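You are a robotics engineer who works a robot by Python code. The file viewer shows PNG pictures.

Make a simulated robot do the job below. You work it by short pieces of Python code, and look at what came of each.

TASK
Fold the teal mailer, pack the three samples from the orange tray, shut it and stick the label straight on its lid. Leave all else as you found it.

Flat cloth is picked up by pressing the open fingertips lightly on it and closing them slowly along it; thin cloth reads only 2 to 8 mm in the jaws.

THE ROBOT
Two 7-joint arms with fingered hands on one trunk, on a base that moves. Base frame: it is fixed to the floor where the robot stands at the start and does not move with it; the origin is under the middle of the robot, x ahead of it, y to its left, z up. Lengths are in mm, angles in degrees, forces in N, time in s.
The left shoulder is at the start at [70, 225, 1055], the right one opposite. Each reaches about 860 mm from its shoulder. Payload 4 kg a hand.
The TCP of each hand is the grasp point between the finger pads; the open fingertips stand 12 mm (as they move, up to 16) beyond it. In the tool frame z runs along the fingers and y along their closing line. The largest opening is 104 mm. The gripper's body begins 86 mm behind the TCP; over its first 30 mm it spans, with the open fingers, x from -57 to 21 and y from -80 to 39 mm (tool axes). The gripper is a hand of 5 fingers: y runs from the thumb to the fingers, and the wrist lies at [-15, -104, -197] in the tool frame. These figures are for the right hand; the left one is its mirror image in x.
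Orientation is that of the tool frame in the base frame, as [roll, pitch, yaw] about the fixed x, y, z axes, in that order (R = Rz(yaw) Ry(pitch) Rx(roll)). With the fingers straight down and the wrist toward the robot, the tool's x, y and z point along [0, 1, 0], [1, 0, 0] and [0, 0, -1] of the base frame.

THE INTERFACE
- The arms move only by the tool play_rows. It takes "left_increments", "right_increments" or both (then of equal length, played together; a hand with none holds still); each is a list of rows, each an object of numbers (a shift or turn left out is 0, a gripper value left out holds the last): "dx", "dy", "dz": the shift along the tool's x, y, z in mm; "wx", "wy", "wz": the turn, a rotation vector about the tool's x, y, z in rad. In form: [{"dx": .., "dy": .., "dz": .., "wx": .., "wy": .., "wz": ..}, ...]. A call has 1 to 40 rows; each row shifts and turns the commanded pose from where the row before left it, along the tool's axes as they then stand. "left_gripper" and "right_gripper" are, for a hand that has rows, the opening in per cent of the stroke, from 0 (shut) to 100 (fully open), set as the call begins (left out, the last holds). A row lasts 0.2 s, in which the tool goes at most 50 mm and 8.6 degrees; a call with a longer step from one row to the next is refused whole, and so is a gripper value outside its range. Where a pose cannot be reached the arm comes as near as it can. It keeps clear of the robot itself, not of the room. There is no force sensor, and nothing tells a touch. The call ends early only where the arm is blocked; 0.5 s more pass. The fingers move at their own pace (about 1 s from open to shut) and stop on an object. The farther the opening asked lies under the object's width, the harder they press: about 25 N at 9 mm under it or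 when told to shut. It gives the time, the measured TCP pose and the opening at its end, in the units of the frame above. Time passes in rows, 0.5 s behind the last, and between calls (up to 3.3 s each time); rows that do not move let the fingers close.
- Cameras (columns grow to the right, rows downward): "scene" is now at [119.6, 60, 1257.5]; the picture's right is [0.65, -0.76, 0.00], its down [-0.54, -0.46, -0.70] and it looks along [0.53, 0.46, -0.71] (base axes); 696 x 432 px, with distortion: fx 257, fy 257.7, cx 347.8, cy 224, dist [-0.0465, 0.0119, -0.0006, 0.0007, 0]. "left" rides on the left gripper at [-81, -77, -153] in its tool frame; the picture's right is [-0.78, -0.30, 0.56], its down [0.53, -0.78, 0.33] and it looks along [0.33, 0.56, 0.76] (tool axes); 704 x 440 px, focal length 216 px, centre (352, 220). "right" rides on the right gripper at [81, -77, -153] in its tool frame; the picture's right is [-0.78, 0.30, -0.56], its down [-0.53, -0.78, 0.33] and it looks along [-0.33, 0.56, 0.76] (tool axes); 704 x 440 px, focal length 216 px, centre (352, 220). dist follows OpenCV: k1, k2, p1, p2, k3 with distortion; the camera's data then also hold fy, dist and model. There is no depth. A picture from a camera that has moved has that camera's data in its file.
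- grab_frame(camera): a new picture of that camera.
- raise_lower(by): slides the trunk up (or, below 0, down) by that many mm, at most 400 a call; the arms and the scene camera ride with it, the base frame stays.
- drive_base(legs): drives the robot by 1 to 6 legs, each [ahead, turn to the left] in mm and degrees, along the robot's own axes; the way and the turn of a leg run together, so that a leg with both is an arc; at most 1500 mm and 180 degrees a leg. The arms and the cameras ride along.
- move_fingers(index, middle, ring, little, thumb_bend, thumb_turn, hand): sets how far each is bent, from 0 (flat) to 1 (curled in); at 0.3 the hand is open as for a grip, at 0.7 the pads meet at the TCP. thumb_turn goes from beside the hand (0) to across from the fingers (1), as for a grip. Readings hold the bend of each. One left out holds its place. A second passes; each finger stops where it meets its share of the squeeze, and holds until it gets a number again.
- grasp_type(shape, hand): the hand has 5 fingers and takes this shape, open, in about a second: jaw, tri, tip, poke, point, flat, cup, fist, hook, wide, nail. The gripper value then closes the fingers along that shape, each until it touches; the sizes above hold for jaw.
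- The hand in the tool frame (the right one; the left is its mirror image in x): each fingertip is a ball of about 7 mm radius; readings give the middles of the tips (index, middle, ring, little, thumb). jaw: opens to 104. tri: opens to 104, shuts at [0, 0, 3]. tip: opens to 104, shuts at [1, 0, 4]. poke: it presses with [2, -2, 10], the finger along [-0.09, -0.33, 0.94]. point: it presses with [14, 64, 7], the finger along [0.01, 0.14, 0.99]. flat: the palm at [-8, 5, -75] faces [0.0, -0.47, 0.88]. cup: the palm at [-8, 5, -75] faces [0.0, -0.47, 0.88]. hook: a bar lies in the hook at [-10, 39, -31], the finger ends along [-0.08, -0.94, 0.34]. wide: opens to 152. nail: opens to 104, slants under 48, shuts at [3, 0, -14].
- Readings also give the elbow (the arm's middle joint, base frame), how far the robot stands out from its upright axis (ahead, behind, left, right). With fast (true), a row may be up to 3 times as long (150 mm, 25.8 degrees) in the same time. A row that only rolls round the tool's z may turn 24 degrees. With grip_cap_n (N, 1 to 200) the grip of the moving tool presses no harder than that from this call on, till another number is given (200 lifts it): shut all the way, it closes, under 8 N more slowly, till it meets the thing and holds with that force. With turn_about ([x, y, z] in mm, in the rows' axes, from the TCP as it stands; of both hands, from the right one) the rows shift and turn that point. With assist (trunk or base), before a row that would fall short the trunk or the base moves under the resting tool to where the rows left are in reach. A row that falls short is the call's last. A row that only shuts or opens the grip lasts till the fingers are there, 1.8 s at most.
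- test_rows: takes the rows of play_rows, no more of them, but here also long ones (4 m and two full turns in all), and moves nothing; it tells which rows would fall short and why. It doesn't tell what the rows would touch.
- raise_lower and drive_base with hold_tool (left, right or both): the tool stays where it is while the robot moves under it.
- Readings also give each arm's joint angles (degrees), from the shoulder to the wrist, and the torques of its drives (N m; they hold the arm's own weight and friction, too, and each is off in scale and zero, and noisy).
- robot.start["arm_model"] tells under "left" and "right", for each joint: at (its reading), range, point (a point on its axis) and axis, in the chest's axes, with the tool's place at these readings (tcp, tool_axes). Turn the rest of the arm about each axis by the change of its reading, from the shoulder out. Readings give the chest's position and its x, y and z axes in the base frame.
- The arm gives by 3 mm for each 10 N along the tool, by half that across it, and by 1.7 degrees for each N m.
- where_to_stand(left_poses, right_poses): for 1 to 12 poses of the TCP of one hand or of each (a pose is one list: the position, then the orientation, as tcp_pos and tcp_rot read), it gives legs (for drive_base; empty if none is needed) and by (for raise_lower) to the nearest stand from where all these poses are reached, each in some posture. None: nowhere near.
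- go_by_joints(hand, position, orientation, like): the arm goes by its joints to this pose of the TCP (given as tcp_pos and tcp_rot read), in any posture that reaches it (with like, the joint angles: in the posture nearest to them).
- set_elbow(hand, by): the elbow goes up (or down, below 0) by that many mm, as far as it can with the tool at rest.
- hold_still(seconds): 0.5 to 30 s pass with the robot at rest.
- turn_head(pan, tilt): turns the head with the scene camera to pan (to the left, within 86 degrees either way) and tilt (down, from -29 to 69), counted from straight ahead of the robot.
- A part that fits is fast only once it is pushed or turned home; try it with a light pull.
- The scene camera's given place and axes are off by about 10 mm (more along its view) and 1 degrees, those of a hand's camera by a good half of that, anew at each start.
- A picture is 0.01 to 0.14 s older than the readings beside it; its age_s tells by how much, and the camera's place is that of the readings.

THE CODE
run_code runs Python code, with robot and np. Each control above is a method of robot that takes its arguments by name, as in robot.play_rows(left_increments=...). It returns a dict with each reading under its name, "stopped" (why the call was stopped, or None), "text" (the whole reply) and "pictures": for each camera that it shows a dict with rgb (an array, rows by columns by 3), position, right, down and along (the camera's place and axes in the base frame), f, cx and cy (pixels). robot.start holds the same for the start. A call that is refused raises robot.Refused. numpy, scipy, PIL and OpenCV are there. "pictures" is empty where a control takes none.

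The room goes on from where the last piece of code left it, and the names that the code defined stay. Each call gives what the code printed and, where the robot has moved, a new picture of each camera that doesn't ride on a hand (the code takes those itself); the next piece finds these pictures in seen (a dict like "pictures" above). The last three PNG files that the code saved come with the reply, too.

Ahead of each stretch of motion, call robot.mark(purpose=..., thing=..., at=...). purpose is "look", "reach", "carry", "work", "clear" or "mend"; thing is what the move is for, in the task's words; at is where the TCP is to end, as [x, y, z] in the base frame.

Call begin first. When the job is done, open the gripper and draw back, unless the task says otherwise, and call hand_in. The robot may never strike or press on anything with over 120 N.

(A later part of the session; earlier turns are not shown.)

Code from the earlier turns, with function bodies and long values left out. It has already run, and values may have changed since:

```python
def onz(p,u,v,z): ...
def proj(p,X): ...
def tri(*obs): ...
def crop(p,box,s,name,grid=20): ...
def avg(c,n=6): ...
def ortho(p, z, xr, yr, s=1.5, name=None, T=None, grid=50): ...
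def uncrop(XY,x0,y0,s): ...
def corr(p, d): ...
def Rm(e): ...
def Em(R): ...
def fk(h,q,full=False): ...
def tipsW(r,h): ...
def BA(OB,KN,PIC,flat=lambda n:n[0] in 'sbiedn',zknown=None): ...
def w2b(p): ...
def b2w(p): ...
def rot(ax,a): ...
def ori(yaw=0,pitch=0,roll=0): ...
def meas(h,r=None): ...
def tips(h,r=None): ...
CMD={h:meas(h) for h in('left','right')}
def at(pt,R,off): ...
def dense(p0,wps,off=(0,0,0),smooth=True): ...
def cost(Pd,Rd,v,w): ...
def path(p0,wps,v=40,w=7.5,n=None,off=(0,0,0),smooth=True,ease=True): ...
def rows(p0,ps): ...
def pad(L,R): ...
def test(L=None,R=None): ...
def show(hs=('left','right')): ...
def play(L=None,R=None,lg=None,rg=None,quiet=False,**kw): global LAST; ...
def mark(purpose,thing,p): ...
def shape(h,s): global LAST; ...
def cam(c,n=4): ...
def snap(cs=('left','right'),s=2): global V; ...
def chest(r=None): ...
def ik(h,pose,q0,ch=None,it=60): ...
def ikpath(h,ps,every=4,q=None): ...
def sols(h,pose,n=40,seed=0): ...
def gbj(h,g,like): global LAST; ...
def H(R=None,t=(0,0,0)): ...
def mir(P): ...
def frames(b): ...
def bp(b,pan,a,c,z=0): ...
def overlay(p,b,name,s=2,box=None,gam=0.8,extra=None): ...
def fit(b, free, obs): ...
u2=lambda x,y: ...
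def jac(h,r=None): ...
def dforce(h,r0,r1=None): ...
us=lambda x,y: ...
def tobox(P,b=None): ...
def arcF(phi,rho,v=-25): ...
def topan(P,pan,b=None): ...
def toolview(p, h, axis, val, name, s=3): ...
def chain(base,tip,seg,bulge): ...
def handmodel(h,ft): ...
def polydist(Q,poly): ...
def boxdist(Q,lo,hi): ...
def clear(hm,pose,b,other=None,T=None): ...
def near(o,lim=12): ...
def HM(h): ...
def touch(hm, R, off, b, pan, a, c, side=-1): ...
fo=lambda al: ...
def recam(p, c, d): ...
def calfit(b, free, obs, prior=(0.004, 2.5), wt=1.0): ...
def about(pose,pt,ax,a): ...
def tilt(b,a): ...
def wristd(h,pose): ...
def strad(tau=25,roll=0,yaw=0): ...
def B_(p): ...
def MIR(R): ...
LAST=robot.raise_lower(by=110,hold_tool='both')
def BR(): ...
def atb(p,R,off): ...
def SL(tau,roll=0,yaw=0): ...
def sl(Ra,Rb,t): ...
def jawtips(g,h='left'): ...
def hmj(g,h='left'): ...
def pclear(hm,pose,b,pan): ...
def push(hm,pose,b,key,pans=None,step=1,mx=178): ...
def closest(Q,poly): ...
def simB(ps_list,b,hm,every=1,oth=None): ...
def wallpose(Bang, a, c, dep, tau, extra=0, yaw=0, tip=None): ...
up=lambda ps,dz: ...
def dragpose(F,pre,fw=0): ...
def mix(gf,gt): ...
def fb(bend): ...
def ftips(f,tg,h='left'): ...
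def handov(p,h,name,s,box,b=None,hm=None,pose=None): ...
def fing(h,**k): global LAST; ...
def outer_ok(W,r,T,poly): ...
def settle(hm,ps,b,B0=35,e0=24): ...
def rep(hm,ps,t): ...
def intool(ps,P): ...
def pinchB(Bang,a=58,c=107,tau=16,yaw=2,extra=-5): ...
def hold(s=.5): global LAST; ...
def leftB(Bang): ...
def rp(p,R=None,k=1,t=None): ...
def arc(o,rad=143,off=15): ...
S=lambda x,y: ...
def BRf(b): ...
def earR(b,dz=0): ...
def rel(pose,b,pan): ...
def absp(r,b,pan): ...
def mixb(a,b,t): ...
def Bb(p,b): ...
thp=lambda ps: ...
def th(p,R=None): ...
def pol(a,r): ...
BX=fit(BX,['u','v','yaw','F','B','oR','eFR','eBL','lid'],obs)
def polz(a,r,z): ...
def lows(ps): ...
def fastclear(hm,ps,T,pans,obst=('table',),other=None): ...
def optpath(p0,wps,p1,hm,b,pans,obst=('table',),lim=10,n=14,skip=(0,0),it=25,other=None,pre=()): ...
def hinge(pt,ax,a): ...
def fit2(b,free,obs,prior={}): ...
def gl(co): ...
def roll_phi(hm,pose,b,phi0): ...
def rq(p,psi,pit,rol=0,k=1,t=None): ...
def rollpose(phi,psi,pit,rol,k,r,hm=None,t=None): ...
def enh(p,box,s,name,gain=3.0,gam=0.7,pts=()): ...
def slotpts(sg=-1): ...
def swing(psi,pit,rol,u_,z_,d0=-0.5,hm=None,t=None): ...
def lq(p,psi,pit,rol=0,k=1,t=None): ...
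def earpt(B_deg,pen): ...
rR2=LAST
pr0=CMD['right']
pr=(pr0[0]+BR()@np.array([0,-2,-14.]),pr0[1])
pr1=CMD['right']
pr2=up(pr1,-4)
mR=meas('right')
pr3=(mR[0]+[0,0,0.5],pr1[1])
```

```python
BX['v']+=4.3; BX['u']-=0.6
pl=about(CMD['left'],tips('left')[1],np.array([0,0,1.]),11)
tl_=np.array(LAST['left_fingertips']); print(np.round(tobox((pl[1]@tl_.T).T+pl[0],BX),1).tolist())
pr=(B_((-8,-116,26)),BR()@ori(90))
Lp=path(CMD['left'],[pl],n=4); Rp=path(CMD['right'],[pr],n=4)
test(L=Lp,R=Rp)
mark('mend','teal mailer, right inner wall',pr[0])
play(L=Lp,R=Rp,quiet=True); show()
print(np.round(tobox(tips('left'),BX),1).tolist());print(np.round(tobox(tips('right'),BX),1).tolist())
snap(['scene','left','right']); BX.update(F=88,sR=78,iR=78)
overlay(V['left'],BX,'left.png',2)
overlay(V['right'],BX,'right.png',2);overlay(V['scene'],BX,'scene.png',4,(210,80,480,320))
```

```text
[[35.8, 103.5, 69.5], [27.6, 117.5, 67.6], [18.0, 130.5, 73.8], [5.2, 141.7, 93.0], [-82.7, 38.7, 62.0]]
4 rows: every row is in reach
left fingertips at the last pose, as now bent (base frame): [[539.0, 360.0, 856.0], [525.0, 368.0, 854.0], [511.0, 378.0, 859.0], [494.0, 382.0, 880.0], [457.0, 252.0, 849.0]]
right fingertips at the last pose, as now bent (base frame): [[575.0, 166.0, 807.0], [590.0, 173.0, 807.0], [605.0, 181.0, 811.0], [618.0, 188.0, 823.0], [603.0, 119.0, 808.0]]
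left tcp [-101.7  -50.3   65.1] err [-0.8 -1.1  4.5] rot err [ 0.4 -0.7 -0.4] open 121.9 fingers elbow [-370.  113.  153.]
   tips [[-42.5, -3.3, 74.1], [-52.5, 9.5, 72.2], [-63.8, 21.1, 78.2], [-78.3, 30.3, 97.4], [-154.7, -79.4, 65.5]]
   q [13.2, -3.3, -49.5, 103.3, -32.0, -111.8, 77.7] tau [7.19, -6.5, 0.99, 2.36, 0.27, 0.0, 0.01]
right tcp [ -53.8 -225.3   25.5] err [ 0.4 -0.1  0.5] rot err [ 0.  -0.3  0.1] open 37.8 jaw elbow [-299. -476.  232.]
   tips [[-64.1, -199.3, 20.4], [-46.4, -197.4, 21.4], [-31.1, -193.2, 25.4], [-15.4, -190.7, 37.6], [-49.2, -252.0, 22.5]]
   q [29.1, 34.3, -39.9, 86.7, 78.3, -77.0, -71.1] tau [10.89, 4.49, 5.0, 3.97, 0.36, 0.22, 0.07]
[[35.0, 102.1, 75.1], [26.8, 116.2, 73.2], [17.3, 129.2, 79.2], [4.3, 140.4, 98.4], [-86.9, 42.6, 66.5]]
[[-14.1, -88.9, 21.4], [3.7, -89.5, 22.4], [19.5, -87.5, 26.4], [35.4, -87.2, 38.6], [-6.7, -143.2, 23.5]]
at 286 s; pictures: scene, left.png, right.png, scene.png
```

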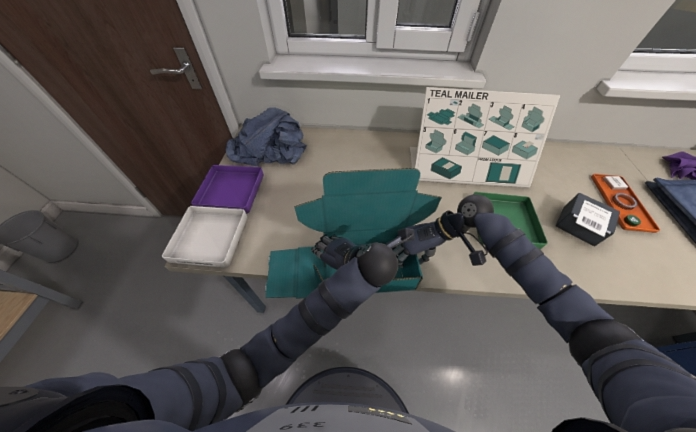

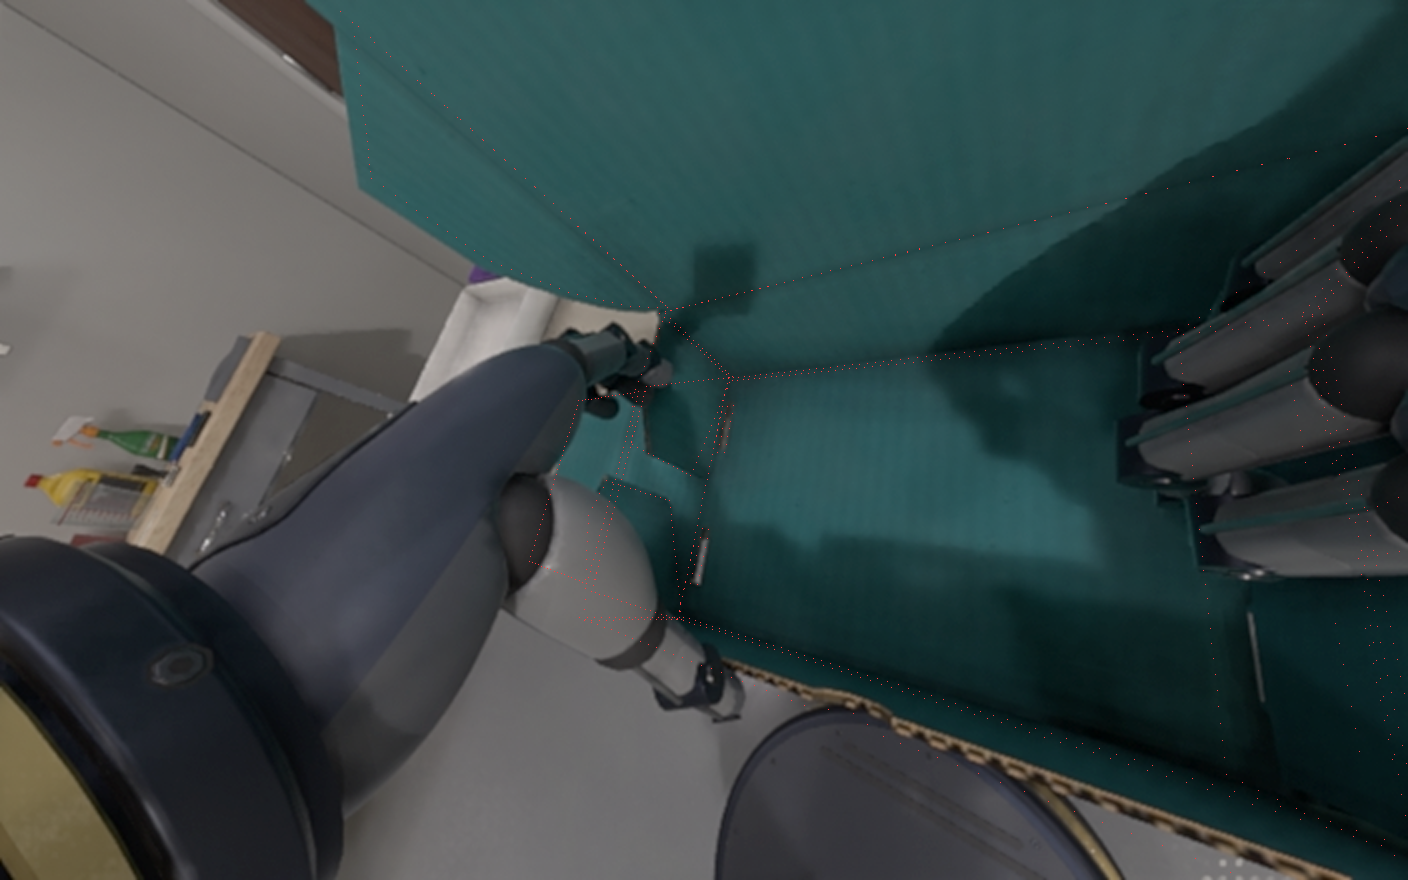

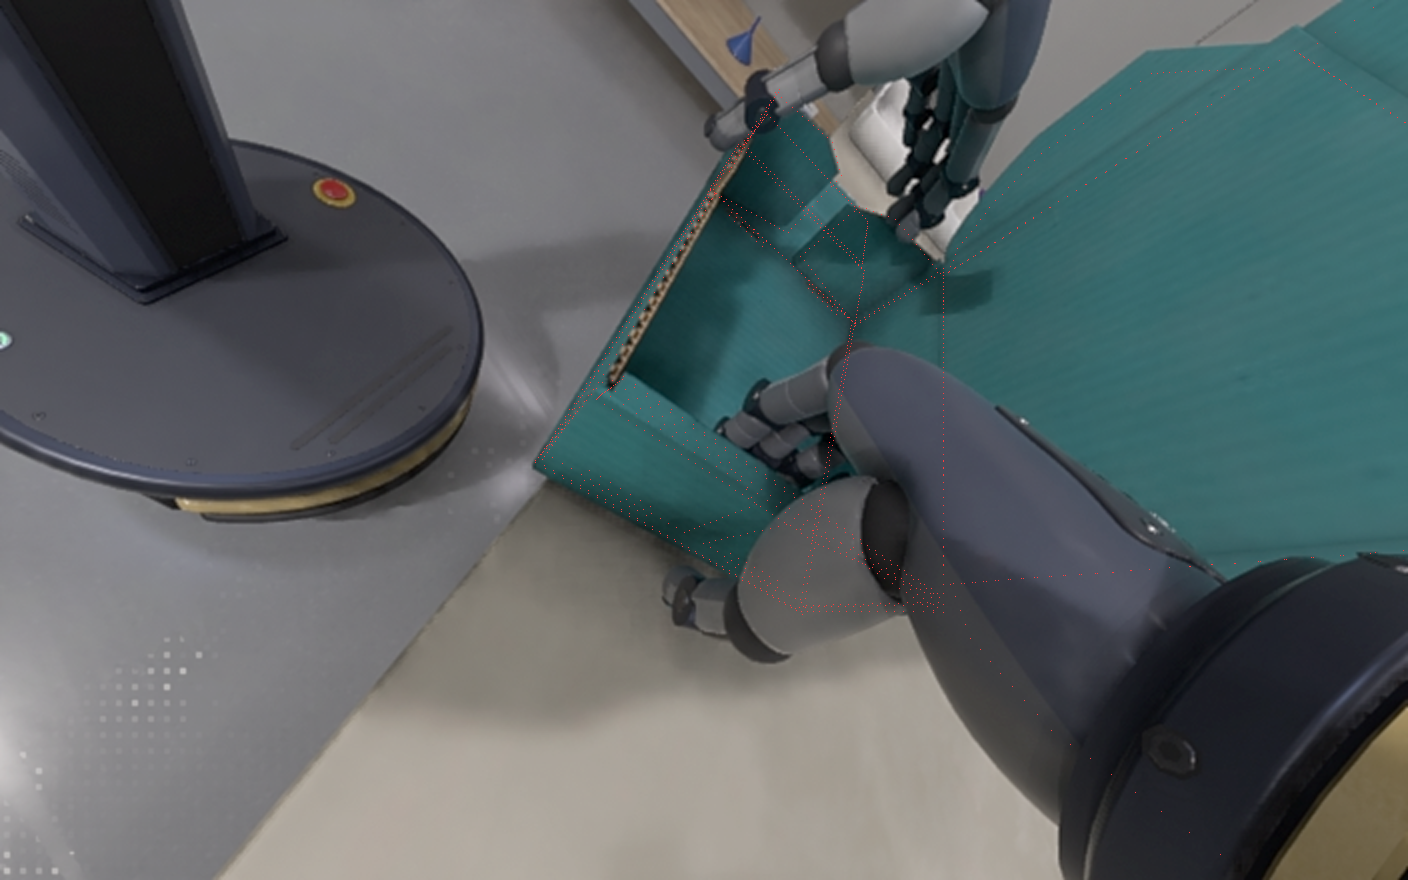

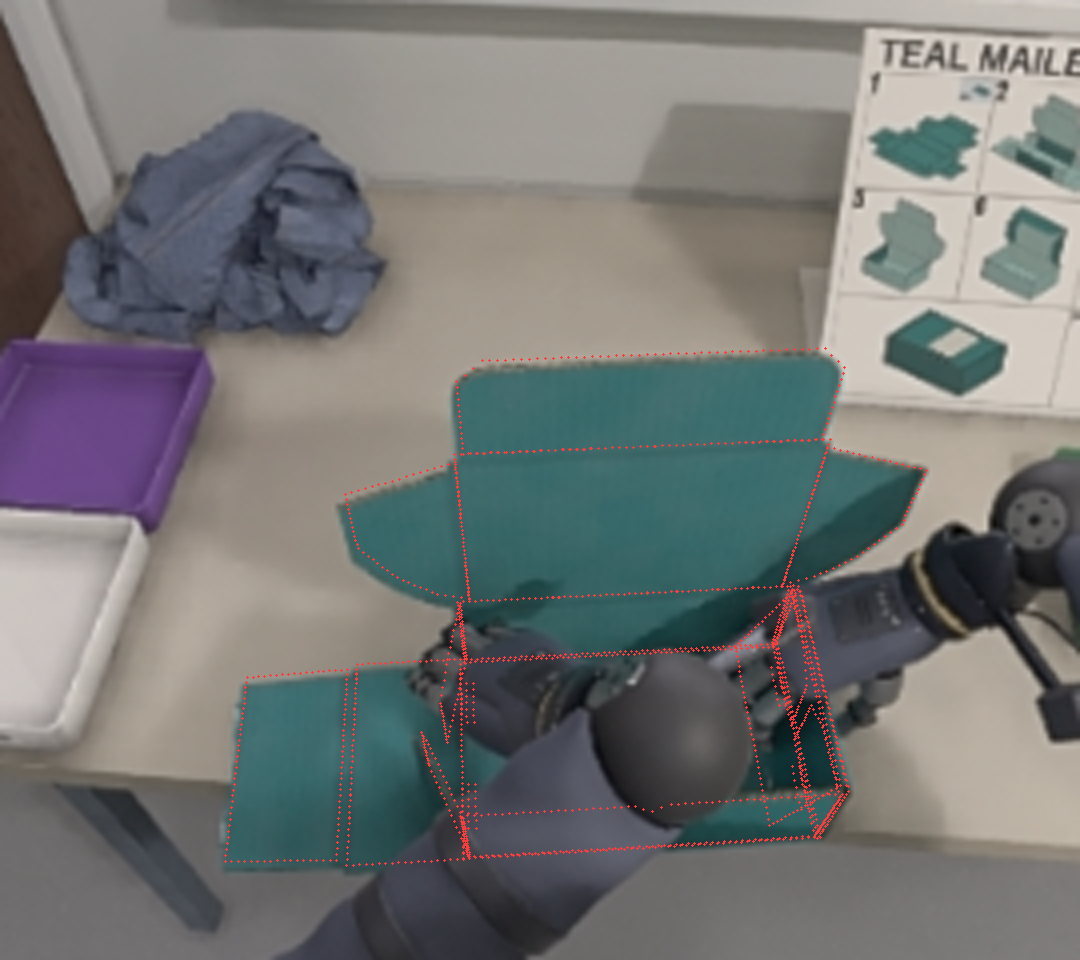

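```python
pr=(B_((-8,-119.5,26)),BR()@ori(90))
mark('work','teal mailer, right inner wall',pr[0])
play(R=path(CMD['right'],[pr],n=2,ease=False)+[pr]*8,rg=0,quiet=True)
for i_ in range(4):
    ft=np.array(LAST['right_fingertips']); print(ft[:,1])
    if ft[0,1]-ft[4,1]<21: break
    hold(1.0)
rR2=LAST
if ft[0,1]-ft[4,1]<21:
    play(R=path(pr,[up(pr,-10)],n=3),quiet=True); dforce('right',rR2)
show(['right']); print(np.round(tobox(tips('right'),BX),1).tolist())
snap(['scene','left','right']); BX.update(sR=88,iR=92,oR=90,F=89.5)
overlay(V['right'],BX,'right.png',2);overlay(V['scene'],BX,'scene.png',4,(210,80,480,320));overlay(V['left'],BX,'left.png',2)
```

```text
[19.  20.  19.9 20.6 -0.4]
right dF on hand [-1.2 -1.2 12.6] dtau [-5.23  0.73 -2.72 -2.02 -1.17  0.23 -0.22]
right tcp [ -52.7 -230.7   19.8] err [ 1.1 -1.9  4.8] rot err [ 0.3 -0.6  0.1] open 17.6 jaw elbow [-298. -477.  236.]
   tips [[-60.9, -213.6, 17.1], [-44.6, -210.4, 18.3], [-28.6, -207.8, 20.7], [-14.2, -205.6, 32.6], [-53.7, -230.5, 19.8]]
   q [28.8, 34.3, -39.7, 85.4, 78.6, -76.5, -72.8] tau [7.37, 3.22, 2.31, 2.7, 0.1, 0.74, -0.07]
[[-12.9, -103.5, 18.1], [3.6, -102.6, 19.3], [19.9, -102.3, 21.7], [34.5, -102.1, 33.6], [-8.1, -121.3, 20.8]]
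at 290 s; pictures: scene, right.png, scene.png, left.png
```

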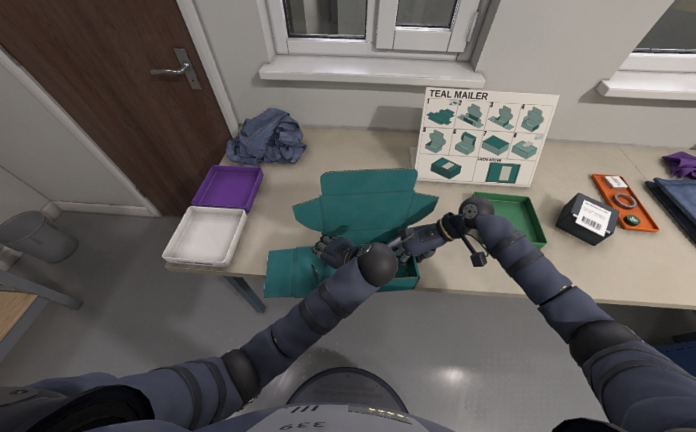

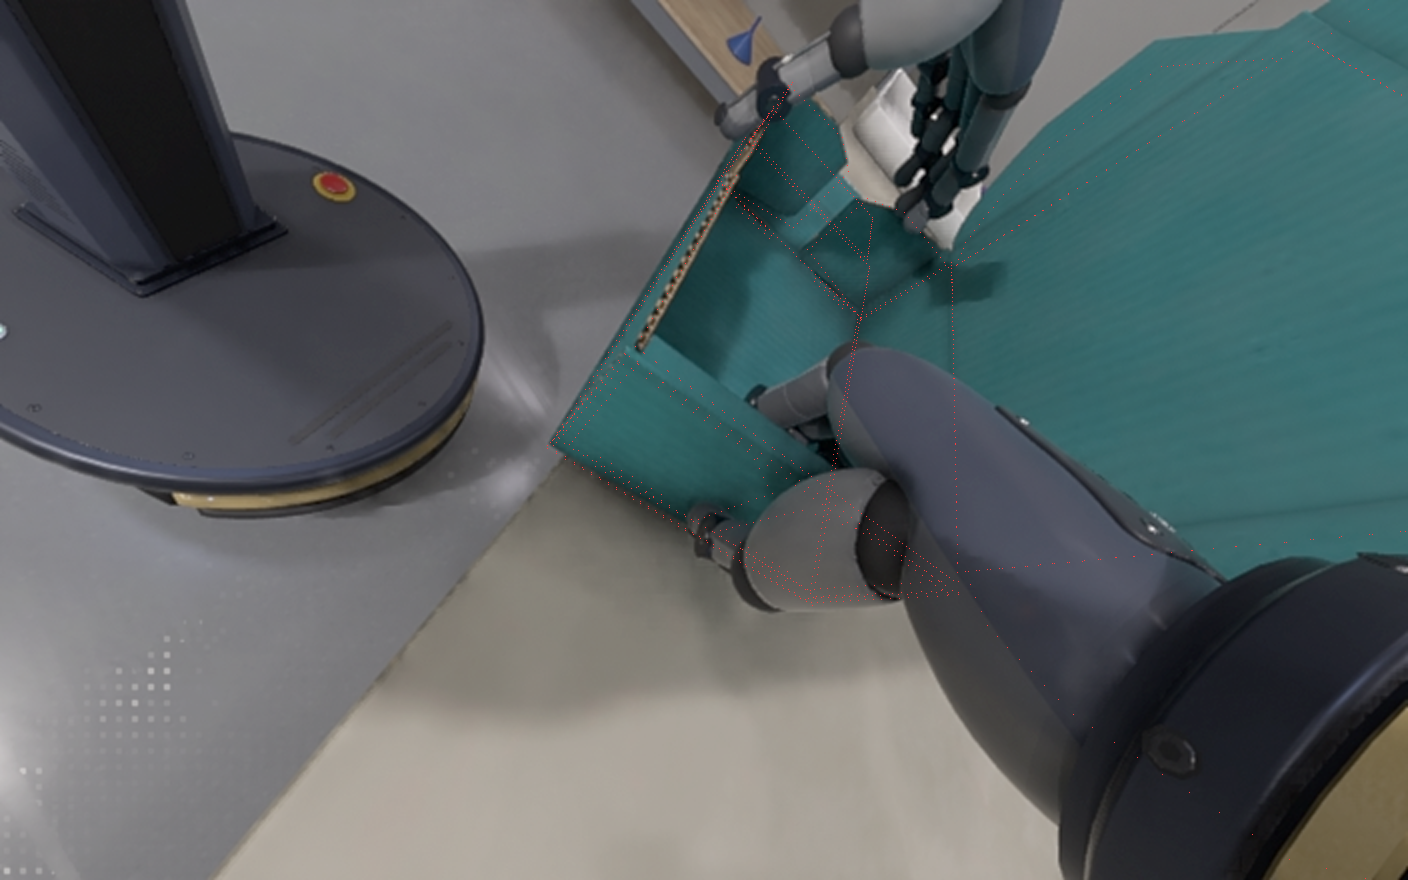

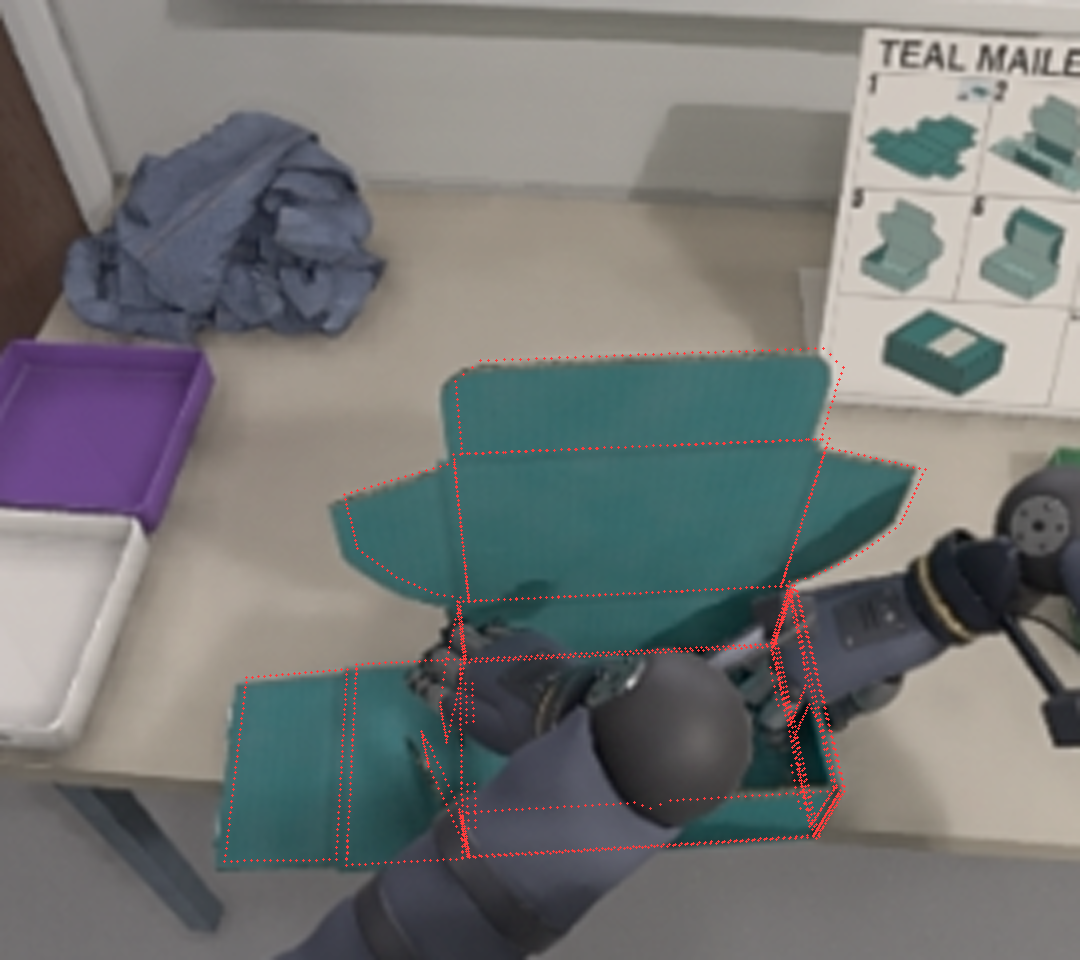

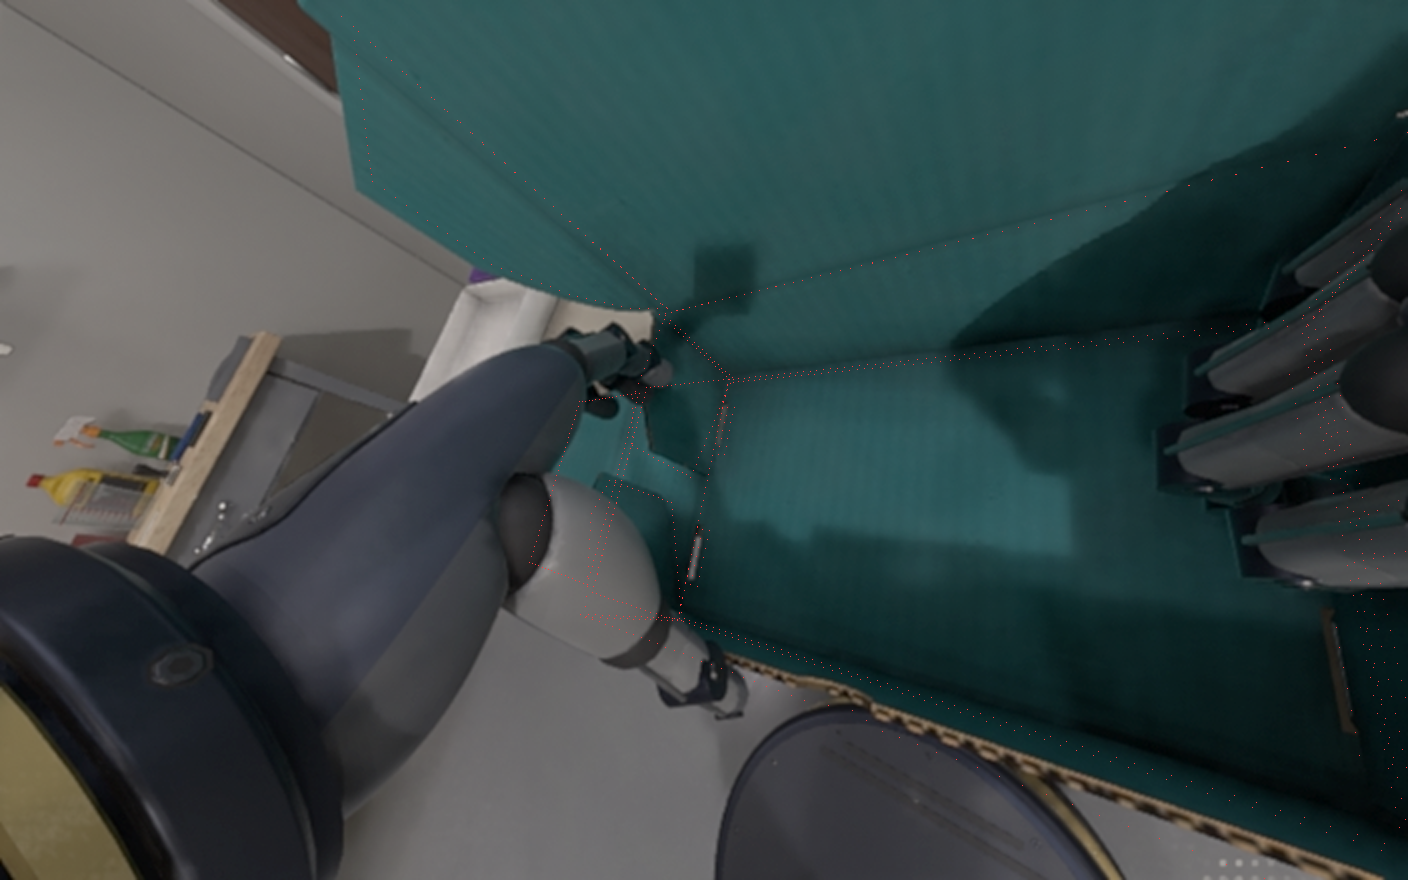

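```python
BX['v']+=4.2; BX['u']-=0.6
tp=np.array([[-2,-0.5,3.5],[11,-12,-42],[27,-12,-45],[42,-10,-50],[0,-25,-35.]]); hp=handmodel('left',tp)
hR=HM('right'); mR=meas('right')
def hdist(h1,p1,h2,p2):
    A=(p1[1]@h1[0].T).T+p1[0]; B2=(p2[1]@h2[0].T).T+p2[0]
    D=np.linalg.norm(A[:,None]-B2[None],axis=2)-h1[1][:,None]-h2[1][None]
    i_,j_=np.unravel_index(D.argmin(),D.shape); return round(float(D.min()),1),str(h1[2][i_]),str(h2[2][j_])
lp0=(CMD['left'][0]+BR()@np.array([-6,0,45.]),CMD['left'][1])
for psi,pit in [(0,30),(-20,28),(-30,25)]:
    p=lq((-57,-114.5,86),psi,pit,k=0,t=tp)
    print(psi,pit,hdist(hp,p,hR,mR),near(clear(hp,p,BX),12))
hov=lq((-60,-114.5,104),-20,28,k=0,t=tp)
mid=(B_((-62,-20,118)),sl(lp0[1],hov[1],0.6))
PL=path(lp0,[mid,hov],v=35,w=8)
for p in PL: print(np.round(tobox(p[0],BX)),hdist(hp,p,hR,mR),near(clear(hp,p,BX),15))
test(L=[lp0]+PL)
```

```text
0 30 (22.9, 'middle1', 'palm') {'eFR': (6.7, 'indexT'), 'oR': (3.4, 'indexT'), 'sR': (1.8, 'indexT'), 'iR': (1.9, 'indexT')}
-20 28 (17.2, 'middle1', 'palm') {'eFR': (6.7, 'indexT'), 'oR': (3.4, 'indexT'), 'sR': (1.8, 'indexT'), 'iR': (1.9, 'indexT')}
-30 25 (13.1, 'middle1', 'palm') {'eFR': (6.7, 'indexT'), 'oR': (3.4, 'indexT'), 'sR': (1.8, 'indexT'), 'iR': (1.9, 'indexT')}
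[-41.  54. 110.] (127.3, 'cam', 'wrist') {}
[-48.  41. 114.] (121.5, 'indexT', 'middle1') {}
[-53.  24. 116.] (107.5, 'indexT', 'index1') {}
[-58.   5. 118.] (91.6, 'indexT', 'index1') {}
[-61. -16. 118.] (74.9, 'indexT', 'index1') {}
[-64. -39. 117.] (57.5, 'indexT', 'index1') {}
[-63. -67. 114.] (39.6, 'indexT', 'index1') {}
[-62. -99. 109.] (27.9, 'indexT', 'palm') {}
[ -60. -112.  107.] (27.8, 'indexT', 'palm') {}
10 rows: left hand would fall short: row 1 (row 1: the arm would meet the robot's body; short by 9.0 mm and 0.0 degrees; another posture of the arm reaches the last pose; with assist the robot looks for a place from which the rows are in reach)
left fingertips at the last pose, as now bent (base frame): [[603.0, 127.0, 938.0], [603.0, 142.0, 936.0], [599.0, 160.0, 941.0], [584.0, 176.0, 956.0], [487.0, 137.0, 867.0]]
at 290 s; pictures: scene
```

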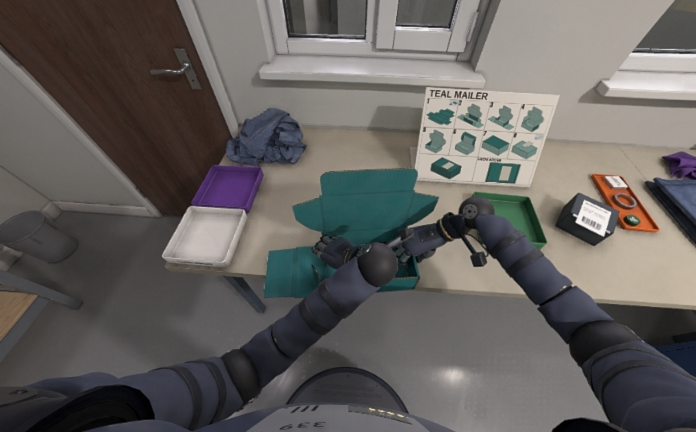

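```python
import inspect
snap(['scene','left','right'])
overlay(V['scene'],BX,'scene.png',4,(210,80,480,320))
from PIL import Image
Image.fromarray(V['left']['rgb']).resize((1408,880)).save('left.png')
Image.fromarray(V['right']['rgb']).resize((1408,880)).save('right.png')
print(BX)
show(['left','right'])
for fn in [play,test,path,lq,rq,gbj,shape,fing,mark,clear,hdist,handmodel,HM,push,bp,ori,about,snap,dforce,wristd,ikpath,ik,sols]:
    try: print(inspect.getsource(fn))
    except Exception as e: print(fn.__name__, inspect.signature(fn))
```

```text
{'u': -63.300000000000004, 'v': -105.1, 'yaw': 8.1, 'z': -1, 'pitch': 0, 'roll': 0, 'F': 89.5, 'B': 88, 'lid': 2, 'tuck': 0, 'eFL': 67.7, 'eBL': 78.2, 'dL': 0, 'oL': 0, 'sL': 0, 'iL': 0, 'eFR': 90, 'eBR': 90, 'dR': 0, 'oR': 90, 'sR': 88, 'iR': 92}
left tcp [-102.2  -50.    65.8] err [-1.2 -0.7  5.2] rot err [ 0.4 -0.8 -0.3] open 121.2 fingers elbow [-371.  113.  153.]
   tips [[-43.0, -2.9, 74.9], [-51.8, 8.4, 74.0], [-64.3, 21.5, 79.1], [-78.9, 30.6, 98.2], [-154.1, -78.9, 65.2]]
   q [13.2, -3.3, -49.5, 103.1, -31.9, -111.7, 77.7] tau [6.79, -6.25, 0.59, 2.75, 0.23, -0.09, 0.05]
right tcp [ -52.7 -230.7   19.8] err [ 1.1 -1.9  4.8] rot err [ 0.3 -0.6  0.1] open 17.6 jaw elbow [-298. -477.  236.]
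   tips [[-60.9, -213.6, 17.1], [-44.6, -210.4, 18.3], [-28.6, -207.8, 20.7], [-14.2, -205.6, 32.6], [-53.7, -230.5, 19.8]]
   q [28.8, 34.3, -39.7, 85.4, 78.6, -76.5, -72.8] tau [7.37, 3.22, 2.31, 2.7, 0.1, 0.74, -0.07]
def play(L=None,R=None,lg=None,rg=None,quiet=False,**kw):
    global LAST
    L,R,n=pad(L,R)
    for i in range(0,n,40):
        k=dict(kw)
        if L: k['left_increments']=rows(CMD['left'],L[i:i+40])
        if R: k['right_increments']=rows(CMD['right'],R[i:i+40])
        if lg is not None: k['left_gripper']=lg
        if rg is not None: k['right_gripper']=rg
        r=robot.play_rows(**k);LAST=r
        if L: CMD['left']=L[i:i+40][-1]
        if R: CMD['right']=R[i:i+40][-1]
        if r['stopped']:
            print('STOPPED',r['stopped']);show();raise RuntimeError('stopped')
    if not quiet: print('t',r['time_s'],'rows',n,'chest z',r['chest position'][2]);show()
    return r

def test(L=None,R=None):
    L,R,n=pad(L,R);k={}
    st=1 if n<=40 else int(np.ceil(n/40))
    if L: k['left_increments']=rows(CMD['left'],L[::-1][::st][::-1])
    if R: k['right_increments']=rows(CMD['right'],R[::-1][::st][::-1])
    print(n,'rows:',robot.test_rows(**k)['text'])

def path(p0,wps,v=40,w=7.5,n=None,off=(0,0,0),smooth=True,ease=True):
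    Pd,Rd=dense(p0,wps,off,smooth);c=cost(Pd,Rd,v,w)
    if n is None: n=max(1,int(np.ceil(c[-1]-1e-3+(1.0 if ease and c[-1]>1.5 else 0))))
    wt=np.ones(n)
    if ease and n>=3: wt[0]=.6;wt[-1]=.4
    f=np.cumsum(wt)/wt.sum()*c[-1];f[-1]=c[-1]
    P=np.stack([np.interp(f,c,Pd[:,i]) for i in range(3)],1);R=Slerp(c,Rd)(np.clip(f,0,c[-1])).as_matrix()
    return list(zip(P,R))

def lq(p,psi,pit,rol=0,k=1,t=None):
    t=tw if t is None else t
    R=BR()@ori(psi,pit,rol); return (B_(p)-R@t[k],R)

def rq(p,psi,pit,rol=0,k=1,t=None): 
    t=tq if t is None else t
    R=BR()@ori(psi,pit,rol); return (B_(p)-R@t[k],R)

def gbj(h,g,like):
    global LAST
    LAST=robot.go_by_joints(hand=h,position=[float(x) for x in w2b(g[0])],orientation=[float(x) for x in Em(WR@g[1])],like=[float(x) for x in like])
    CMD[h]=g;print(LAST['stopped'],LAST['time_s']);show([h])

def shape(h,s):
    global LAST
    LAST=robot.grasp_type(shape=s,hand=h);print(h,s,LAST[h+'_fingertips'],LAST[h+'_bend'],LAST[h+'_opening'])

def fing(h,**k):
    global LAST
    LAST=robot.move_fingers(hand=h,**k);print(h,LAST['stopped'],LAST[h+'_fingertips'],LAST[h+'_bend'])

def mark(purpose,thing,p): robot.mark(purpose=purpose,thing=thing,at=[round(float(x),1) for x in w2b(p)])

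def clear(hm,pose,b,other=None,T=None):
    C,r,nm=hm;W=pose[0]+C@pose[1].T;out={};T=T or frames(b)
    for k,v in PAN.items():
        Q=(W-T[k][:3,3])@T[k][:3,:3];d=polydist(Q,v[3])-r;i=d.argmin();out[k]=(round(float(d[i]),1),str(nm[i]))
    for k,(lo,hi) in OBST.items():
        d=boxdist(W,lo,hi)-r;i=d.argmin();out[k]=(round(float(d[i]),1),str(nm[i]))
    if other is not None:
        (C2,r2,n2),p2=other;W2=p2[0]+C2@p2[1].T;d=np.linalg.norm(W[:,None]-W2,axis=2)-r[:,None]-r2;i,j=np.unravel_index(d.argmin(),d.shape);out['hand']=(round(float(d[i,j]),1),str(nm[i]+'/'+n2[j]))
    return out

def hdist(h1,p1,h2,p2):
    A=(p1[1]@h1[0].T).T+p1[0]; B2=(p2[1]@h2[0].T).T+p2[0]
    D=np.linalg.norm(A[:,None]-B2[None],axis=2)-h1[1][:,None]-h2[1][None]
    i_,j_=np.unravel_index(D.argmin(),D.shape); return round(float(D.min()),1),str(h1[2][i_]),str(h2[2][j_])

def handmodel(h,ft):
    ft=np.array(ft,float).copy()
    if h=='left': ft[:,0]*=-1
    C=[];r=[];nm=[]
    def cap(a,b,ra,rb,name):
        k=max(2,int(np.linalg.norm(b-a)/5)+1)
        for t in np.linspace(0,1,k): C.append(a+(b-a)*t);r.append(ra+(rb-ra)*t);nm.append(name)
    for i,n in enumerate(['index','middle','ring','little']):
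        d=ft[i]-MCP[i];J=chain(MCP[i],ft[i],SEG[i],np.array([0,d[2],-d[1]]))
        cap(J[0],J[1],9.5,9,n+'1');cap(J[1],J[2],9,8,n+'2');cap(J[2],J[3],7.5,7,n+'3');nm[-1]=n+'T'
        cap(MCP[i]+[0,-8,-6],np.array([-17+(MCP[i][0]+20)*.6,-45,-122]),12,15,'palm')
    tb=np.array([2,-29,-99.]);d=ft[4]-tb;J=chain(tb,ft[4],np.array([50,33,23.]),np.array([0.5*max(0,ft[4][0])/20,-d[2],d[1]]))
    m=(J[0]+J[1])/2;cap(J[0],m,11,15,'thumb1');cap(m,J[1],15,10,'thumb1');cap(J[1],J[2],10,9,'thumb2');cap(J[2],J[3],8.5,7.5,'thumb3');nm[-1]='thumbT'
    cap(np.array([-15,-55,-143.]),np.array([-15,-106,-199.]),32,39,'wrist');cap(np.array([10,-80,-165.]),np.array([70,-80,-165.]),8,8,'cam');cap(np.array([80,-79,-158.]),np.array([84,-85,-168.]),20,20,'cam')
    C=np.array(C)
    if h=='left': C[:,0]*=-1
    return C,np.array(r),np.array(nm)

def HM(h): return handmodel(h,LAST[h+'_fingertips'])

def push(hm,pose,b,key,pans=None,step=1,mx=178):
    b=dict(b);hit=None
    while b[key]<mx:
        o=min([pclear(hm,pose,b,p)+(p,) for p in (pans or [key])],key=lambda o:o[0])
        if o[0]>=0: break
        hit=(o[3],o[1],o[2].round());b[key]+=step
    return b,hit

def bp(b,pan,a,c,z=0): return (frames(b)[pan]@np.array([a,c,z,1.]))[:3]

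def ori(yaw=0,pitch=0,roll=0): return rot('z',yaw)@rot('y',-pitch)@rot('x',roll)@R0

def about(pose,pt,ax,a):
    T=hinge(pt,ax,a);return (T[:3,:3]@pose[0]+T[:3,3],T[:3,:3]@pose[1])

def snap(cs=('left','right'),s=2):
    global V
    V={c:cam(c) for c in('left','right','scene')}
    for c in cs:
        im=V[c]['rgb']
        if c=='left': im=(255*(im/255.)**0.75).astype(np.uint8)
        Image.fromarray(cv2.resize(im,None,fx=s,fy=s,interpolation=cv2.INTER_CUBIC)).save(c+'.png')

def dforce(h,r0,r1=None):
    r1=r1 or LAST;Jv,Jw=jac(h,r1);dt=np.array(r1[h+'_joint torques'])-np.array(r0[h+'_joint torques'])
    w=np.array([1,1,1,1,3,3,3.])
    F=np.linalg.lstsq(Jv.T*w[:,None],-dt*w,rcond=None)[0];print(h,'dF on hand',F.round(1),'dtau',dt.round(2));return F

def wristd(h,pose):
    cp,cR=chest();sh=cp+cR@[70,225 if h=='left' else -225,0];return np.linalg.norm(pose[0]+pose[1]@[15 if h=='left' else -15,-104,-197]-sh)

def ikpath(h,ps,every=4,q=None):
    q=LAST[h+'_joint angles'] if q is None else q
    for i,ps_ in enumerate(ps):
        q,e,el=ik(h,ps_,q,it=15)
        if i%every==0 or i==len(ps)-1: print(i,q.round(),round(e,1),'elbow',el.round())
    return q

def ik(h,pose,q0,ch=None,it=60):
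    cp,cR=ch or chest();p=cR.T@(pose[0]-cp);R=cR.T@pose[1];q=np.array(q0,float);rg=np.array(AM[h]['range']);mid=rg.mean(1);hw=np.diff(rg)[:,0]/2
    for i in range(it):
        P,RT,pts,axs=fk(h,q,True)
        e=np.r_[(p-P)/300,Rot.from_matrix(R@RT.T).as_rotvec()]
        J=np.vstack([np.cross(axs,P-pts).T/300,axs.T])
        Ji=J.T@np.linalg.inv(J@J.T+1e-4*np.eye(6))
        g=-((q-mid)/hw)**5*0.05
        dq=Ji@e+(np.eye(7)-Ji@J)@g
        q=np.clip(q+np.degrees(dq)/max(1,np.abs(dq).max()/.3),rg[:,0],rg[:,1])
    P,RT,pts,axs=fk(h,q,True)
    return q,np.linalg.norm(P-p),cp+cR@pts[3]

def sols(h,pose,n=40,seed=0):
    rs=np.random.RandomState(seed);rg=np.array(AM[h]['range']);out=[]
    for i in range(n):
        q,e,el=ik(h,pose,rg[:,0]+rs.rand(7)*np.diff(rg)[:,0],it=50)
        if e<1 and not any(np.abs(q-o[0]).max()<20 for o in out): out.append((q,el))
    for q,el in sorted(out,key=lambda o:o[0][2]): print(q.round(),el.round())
at 290 s; pictures: scene.png, left.png, right.png
```

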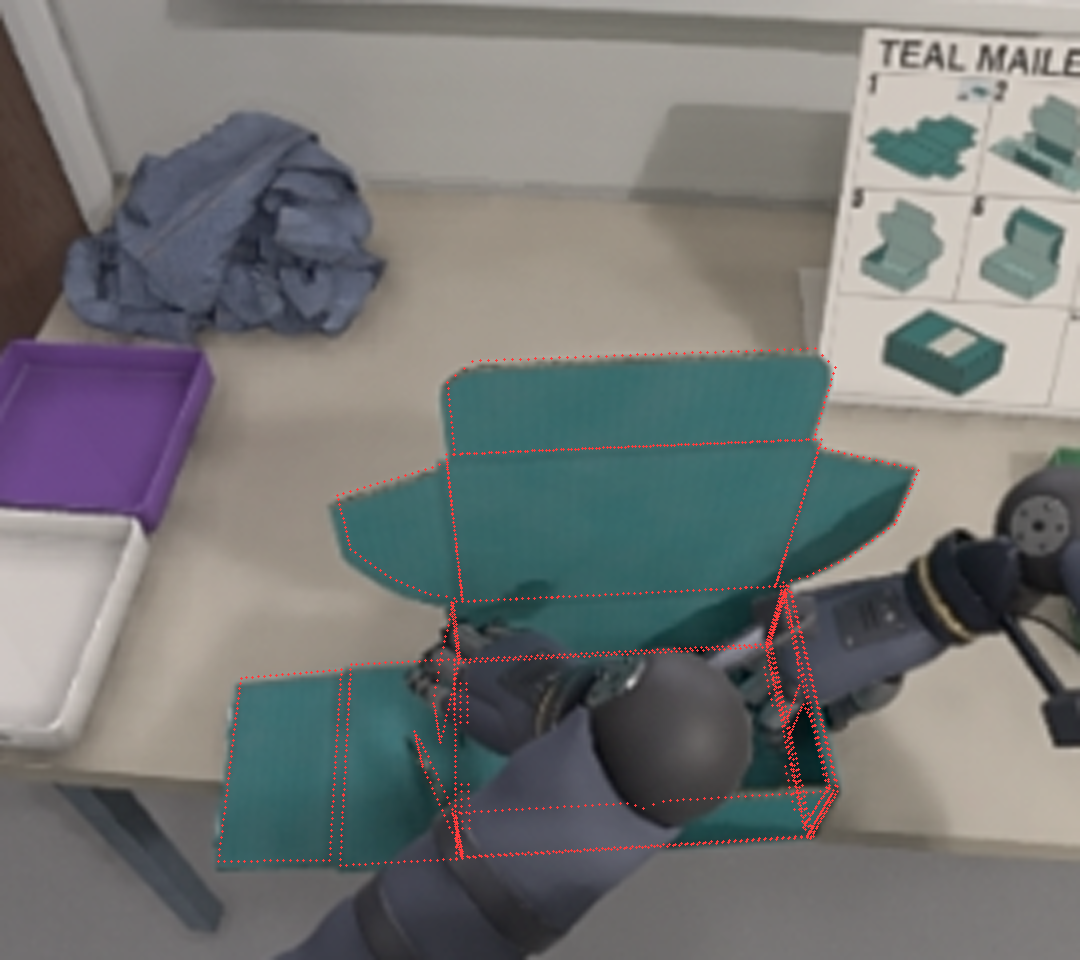

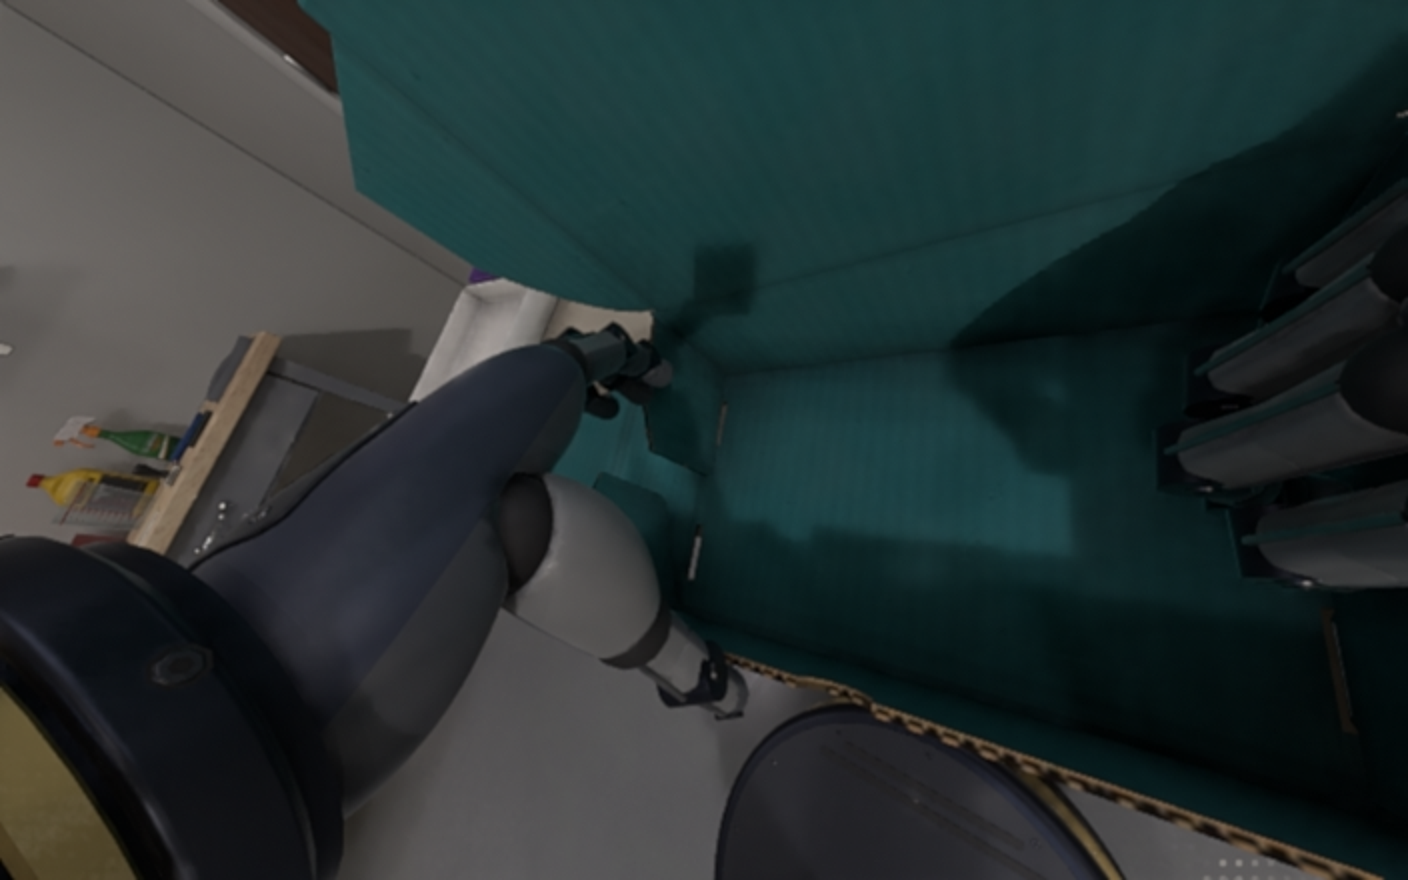

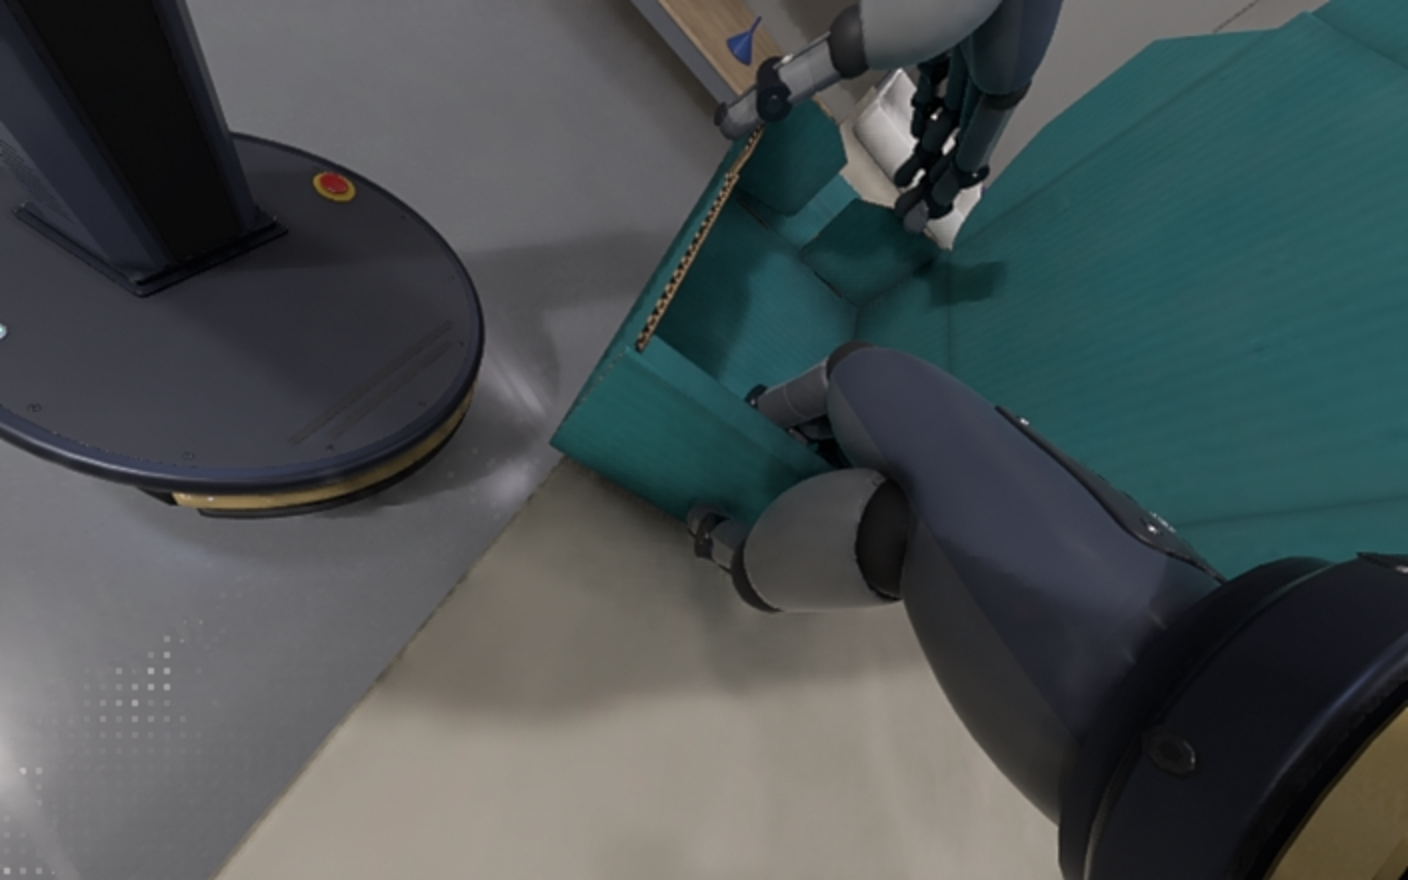

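```python
print(tobox(CMD['left'][0],BX), tobox(hov[0],BX), tobox(mid[0],BX))
print(tp)
Rl=BR().T@CMD['left'][1]
print(Rl.round(2))
# candidates
def yawed(pose,a,d): return (pose[0]+BR()@np.array(d,float),rot('z',a)@pose[1])
for a,d in [(-8,(0,0,45)),(-12,(8,0,45)),(-15,(10,-5,45))]:
    g=yawed(CMD['left'],a,d)
    print(a,d,wristd('left',g)); test(L=path(CMD['left'],[g],v=25))
print(wristd('left',CMD['left']),wristd('left',hov),wristd('left',mid))
```

```text
[-29.36981287  60.57568834  61.55331655] [ -60.44516642 -112.20961713  107.32505236] [-62. -20. 118.]
[[ -2.   -0.5   3.5]
 [ 11.  -12.  -42. ]
 [ 27.  -12.  -45. ]
 [ 42.  -10.  -50. ]
 [  0.  -25.  -35. ]]
[[-0.57  0.82 -0.01]
 [ 0.82  0.57  0.  ]
 [ 0.01 -0.01 -1.  ]]
-8 (0, 0, 45) 400.21580436522356
3 rows: every row is in reach
left fingertips at the last pose, as now bent (base frame): [[547.0, 354.0, 901.0], [536.0, 364.0, 899.0], [522.0, 375.0, 904.0], [506.0, 381.0, 925.0], [449.0, 261.0, 894.0]]
-12 (8, 0, 45) 398.91285773807095
3 rows: every row is in reach
left fingertips at the last pose, as now bent (base frame): [[559.0, 353.0, 901.0], [548.0, 364.0, 899.0], [535.0, 376.0, 904.0], [519.0, 384.0, 925.0], [453.0, 268.0, 893.0]]
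-15 (10, -5, 45) 399.1586135494858
3 rows: every row is in reach
left fingertips at the last pose, as now bent (base frame): [[565.0, 346.0, 901.0], [555.0, 358.0, 899.0], [543.0, 371.0, 904.0], [527.0, 379.0, 925.0], [456.0, 267.0, 894.0]]
433.01053664911535 436.07617654545095 390.2185912024534
at 290 s; pictures: scene
```

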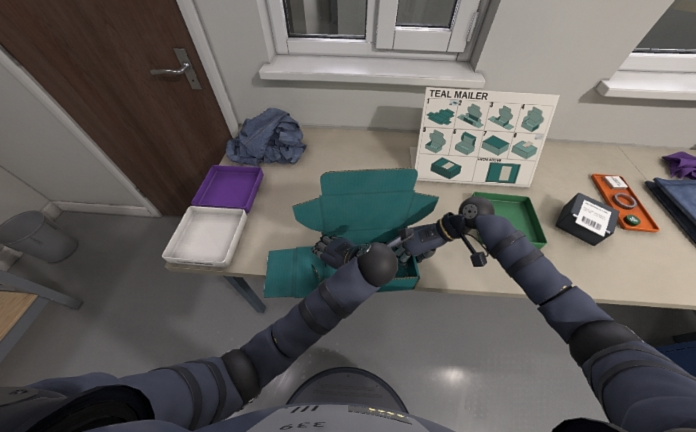

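```python
g1=yawed(CMD['left'],-9,(0,-4,45))
hm=HM('left')
for p in path(CMD['left'],[g1],v=25):
    c=clear(hm,p,BX,(HM('right'),meas('right'))); print({k:v for k,v in c.items() if v[0]<15})
ps=path(g1,[mid,hov],v=40,w=7.5)
for p in ps:
    c=clear(hp,p,BX,(HM('right'),meas('right'))); print(tobox(p[0],BX).round(),{k:v for k,v in c.items() if v[0]<25})
test(L=path(CMD['left'],[g1],v=25)+ps)
```

```text
{'F': (-0.4, 'thumbT'), 'eBL': (11.3, 'ringT')}
{}
{}
[-36.  48. 110.] {}
[-46.  32. 114.] {}
[-53.  15. 116.] {}
[-59.  -5. 118.] {}
[-63. -25. 118.] {}
[-64. -48. 117.] {}
[-64. -74. 114.] {}
[ -62. -101.  109.] {'sR': (23.4, 'indexT'), 'iR': (23.4, 'indexT')}
[ -60. -112.  107.] {'eFR': (24.5, 'indexT'), 'oR': (20.5, 'indexT'), 'sR': (19.8, 'indexT'), 'iR': (19.8, 'indexT')}
12 rows: every row is in reach
left fingertips at the last pose, as now bent (base frame): [[603.0, 127.0, 938.0], [603.0, 142.0, 937.0], [599.0, 160.0, 941.0], [584.0, 175.0, 956.0], [487.0, 137.0, 867.0]]
at 290 s; pictures: scene
```

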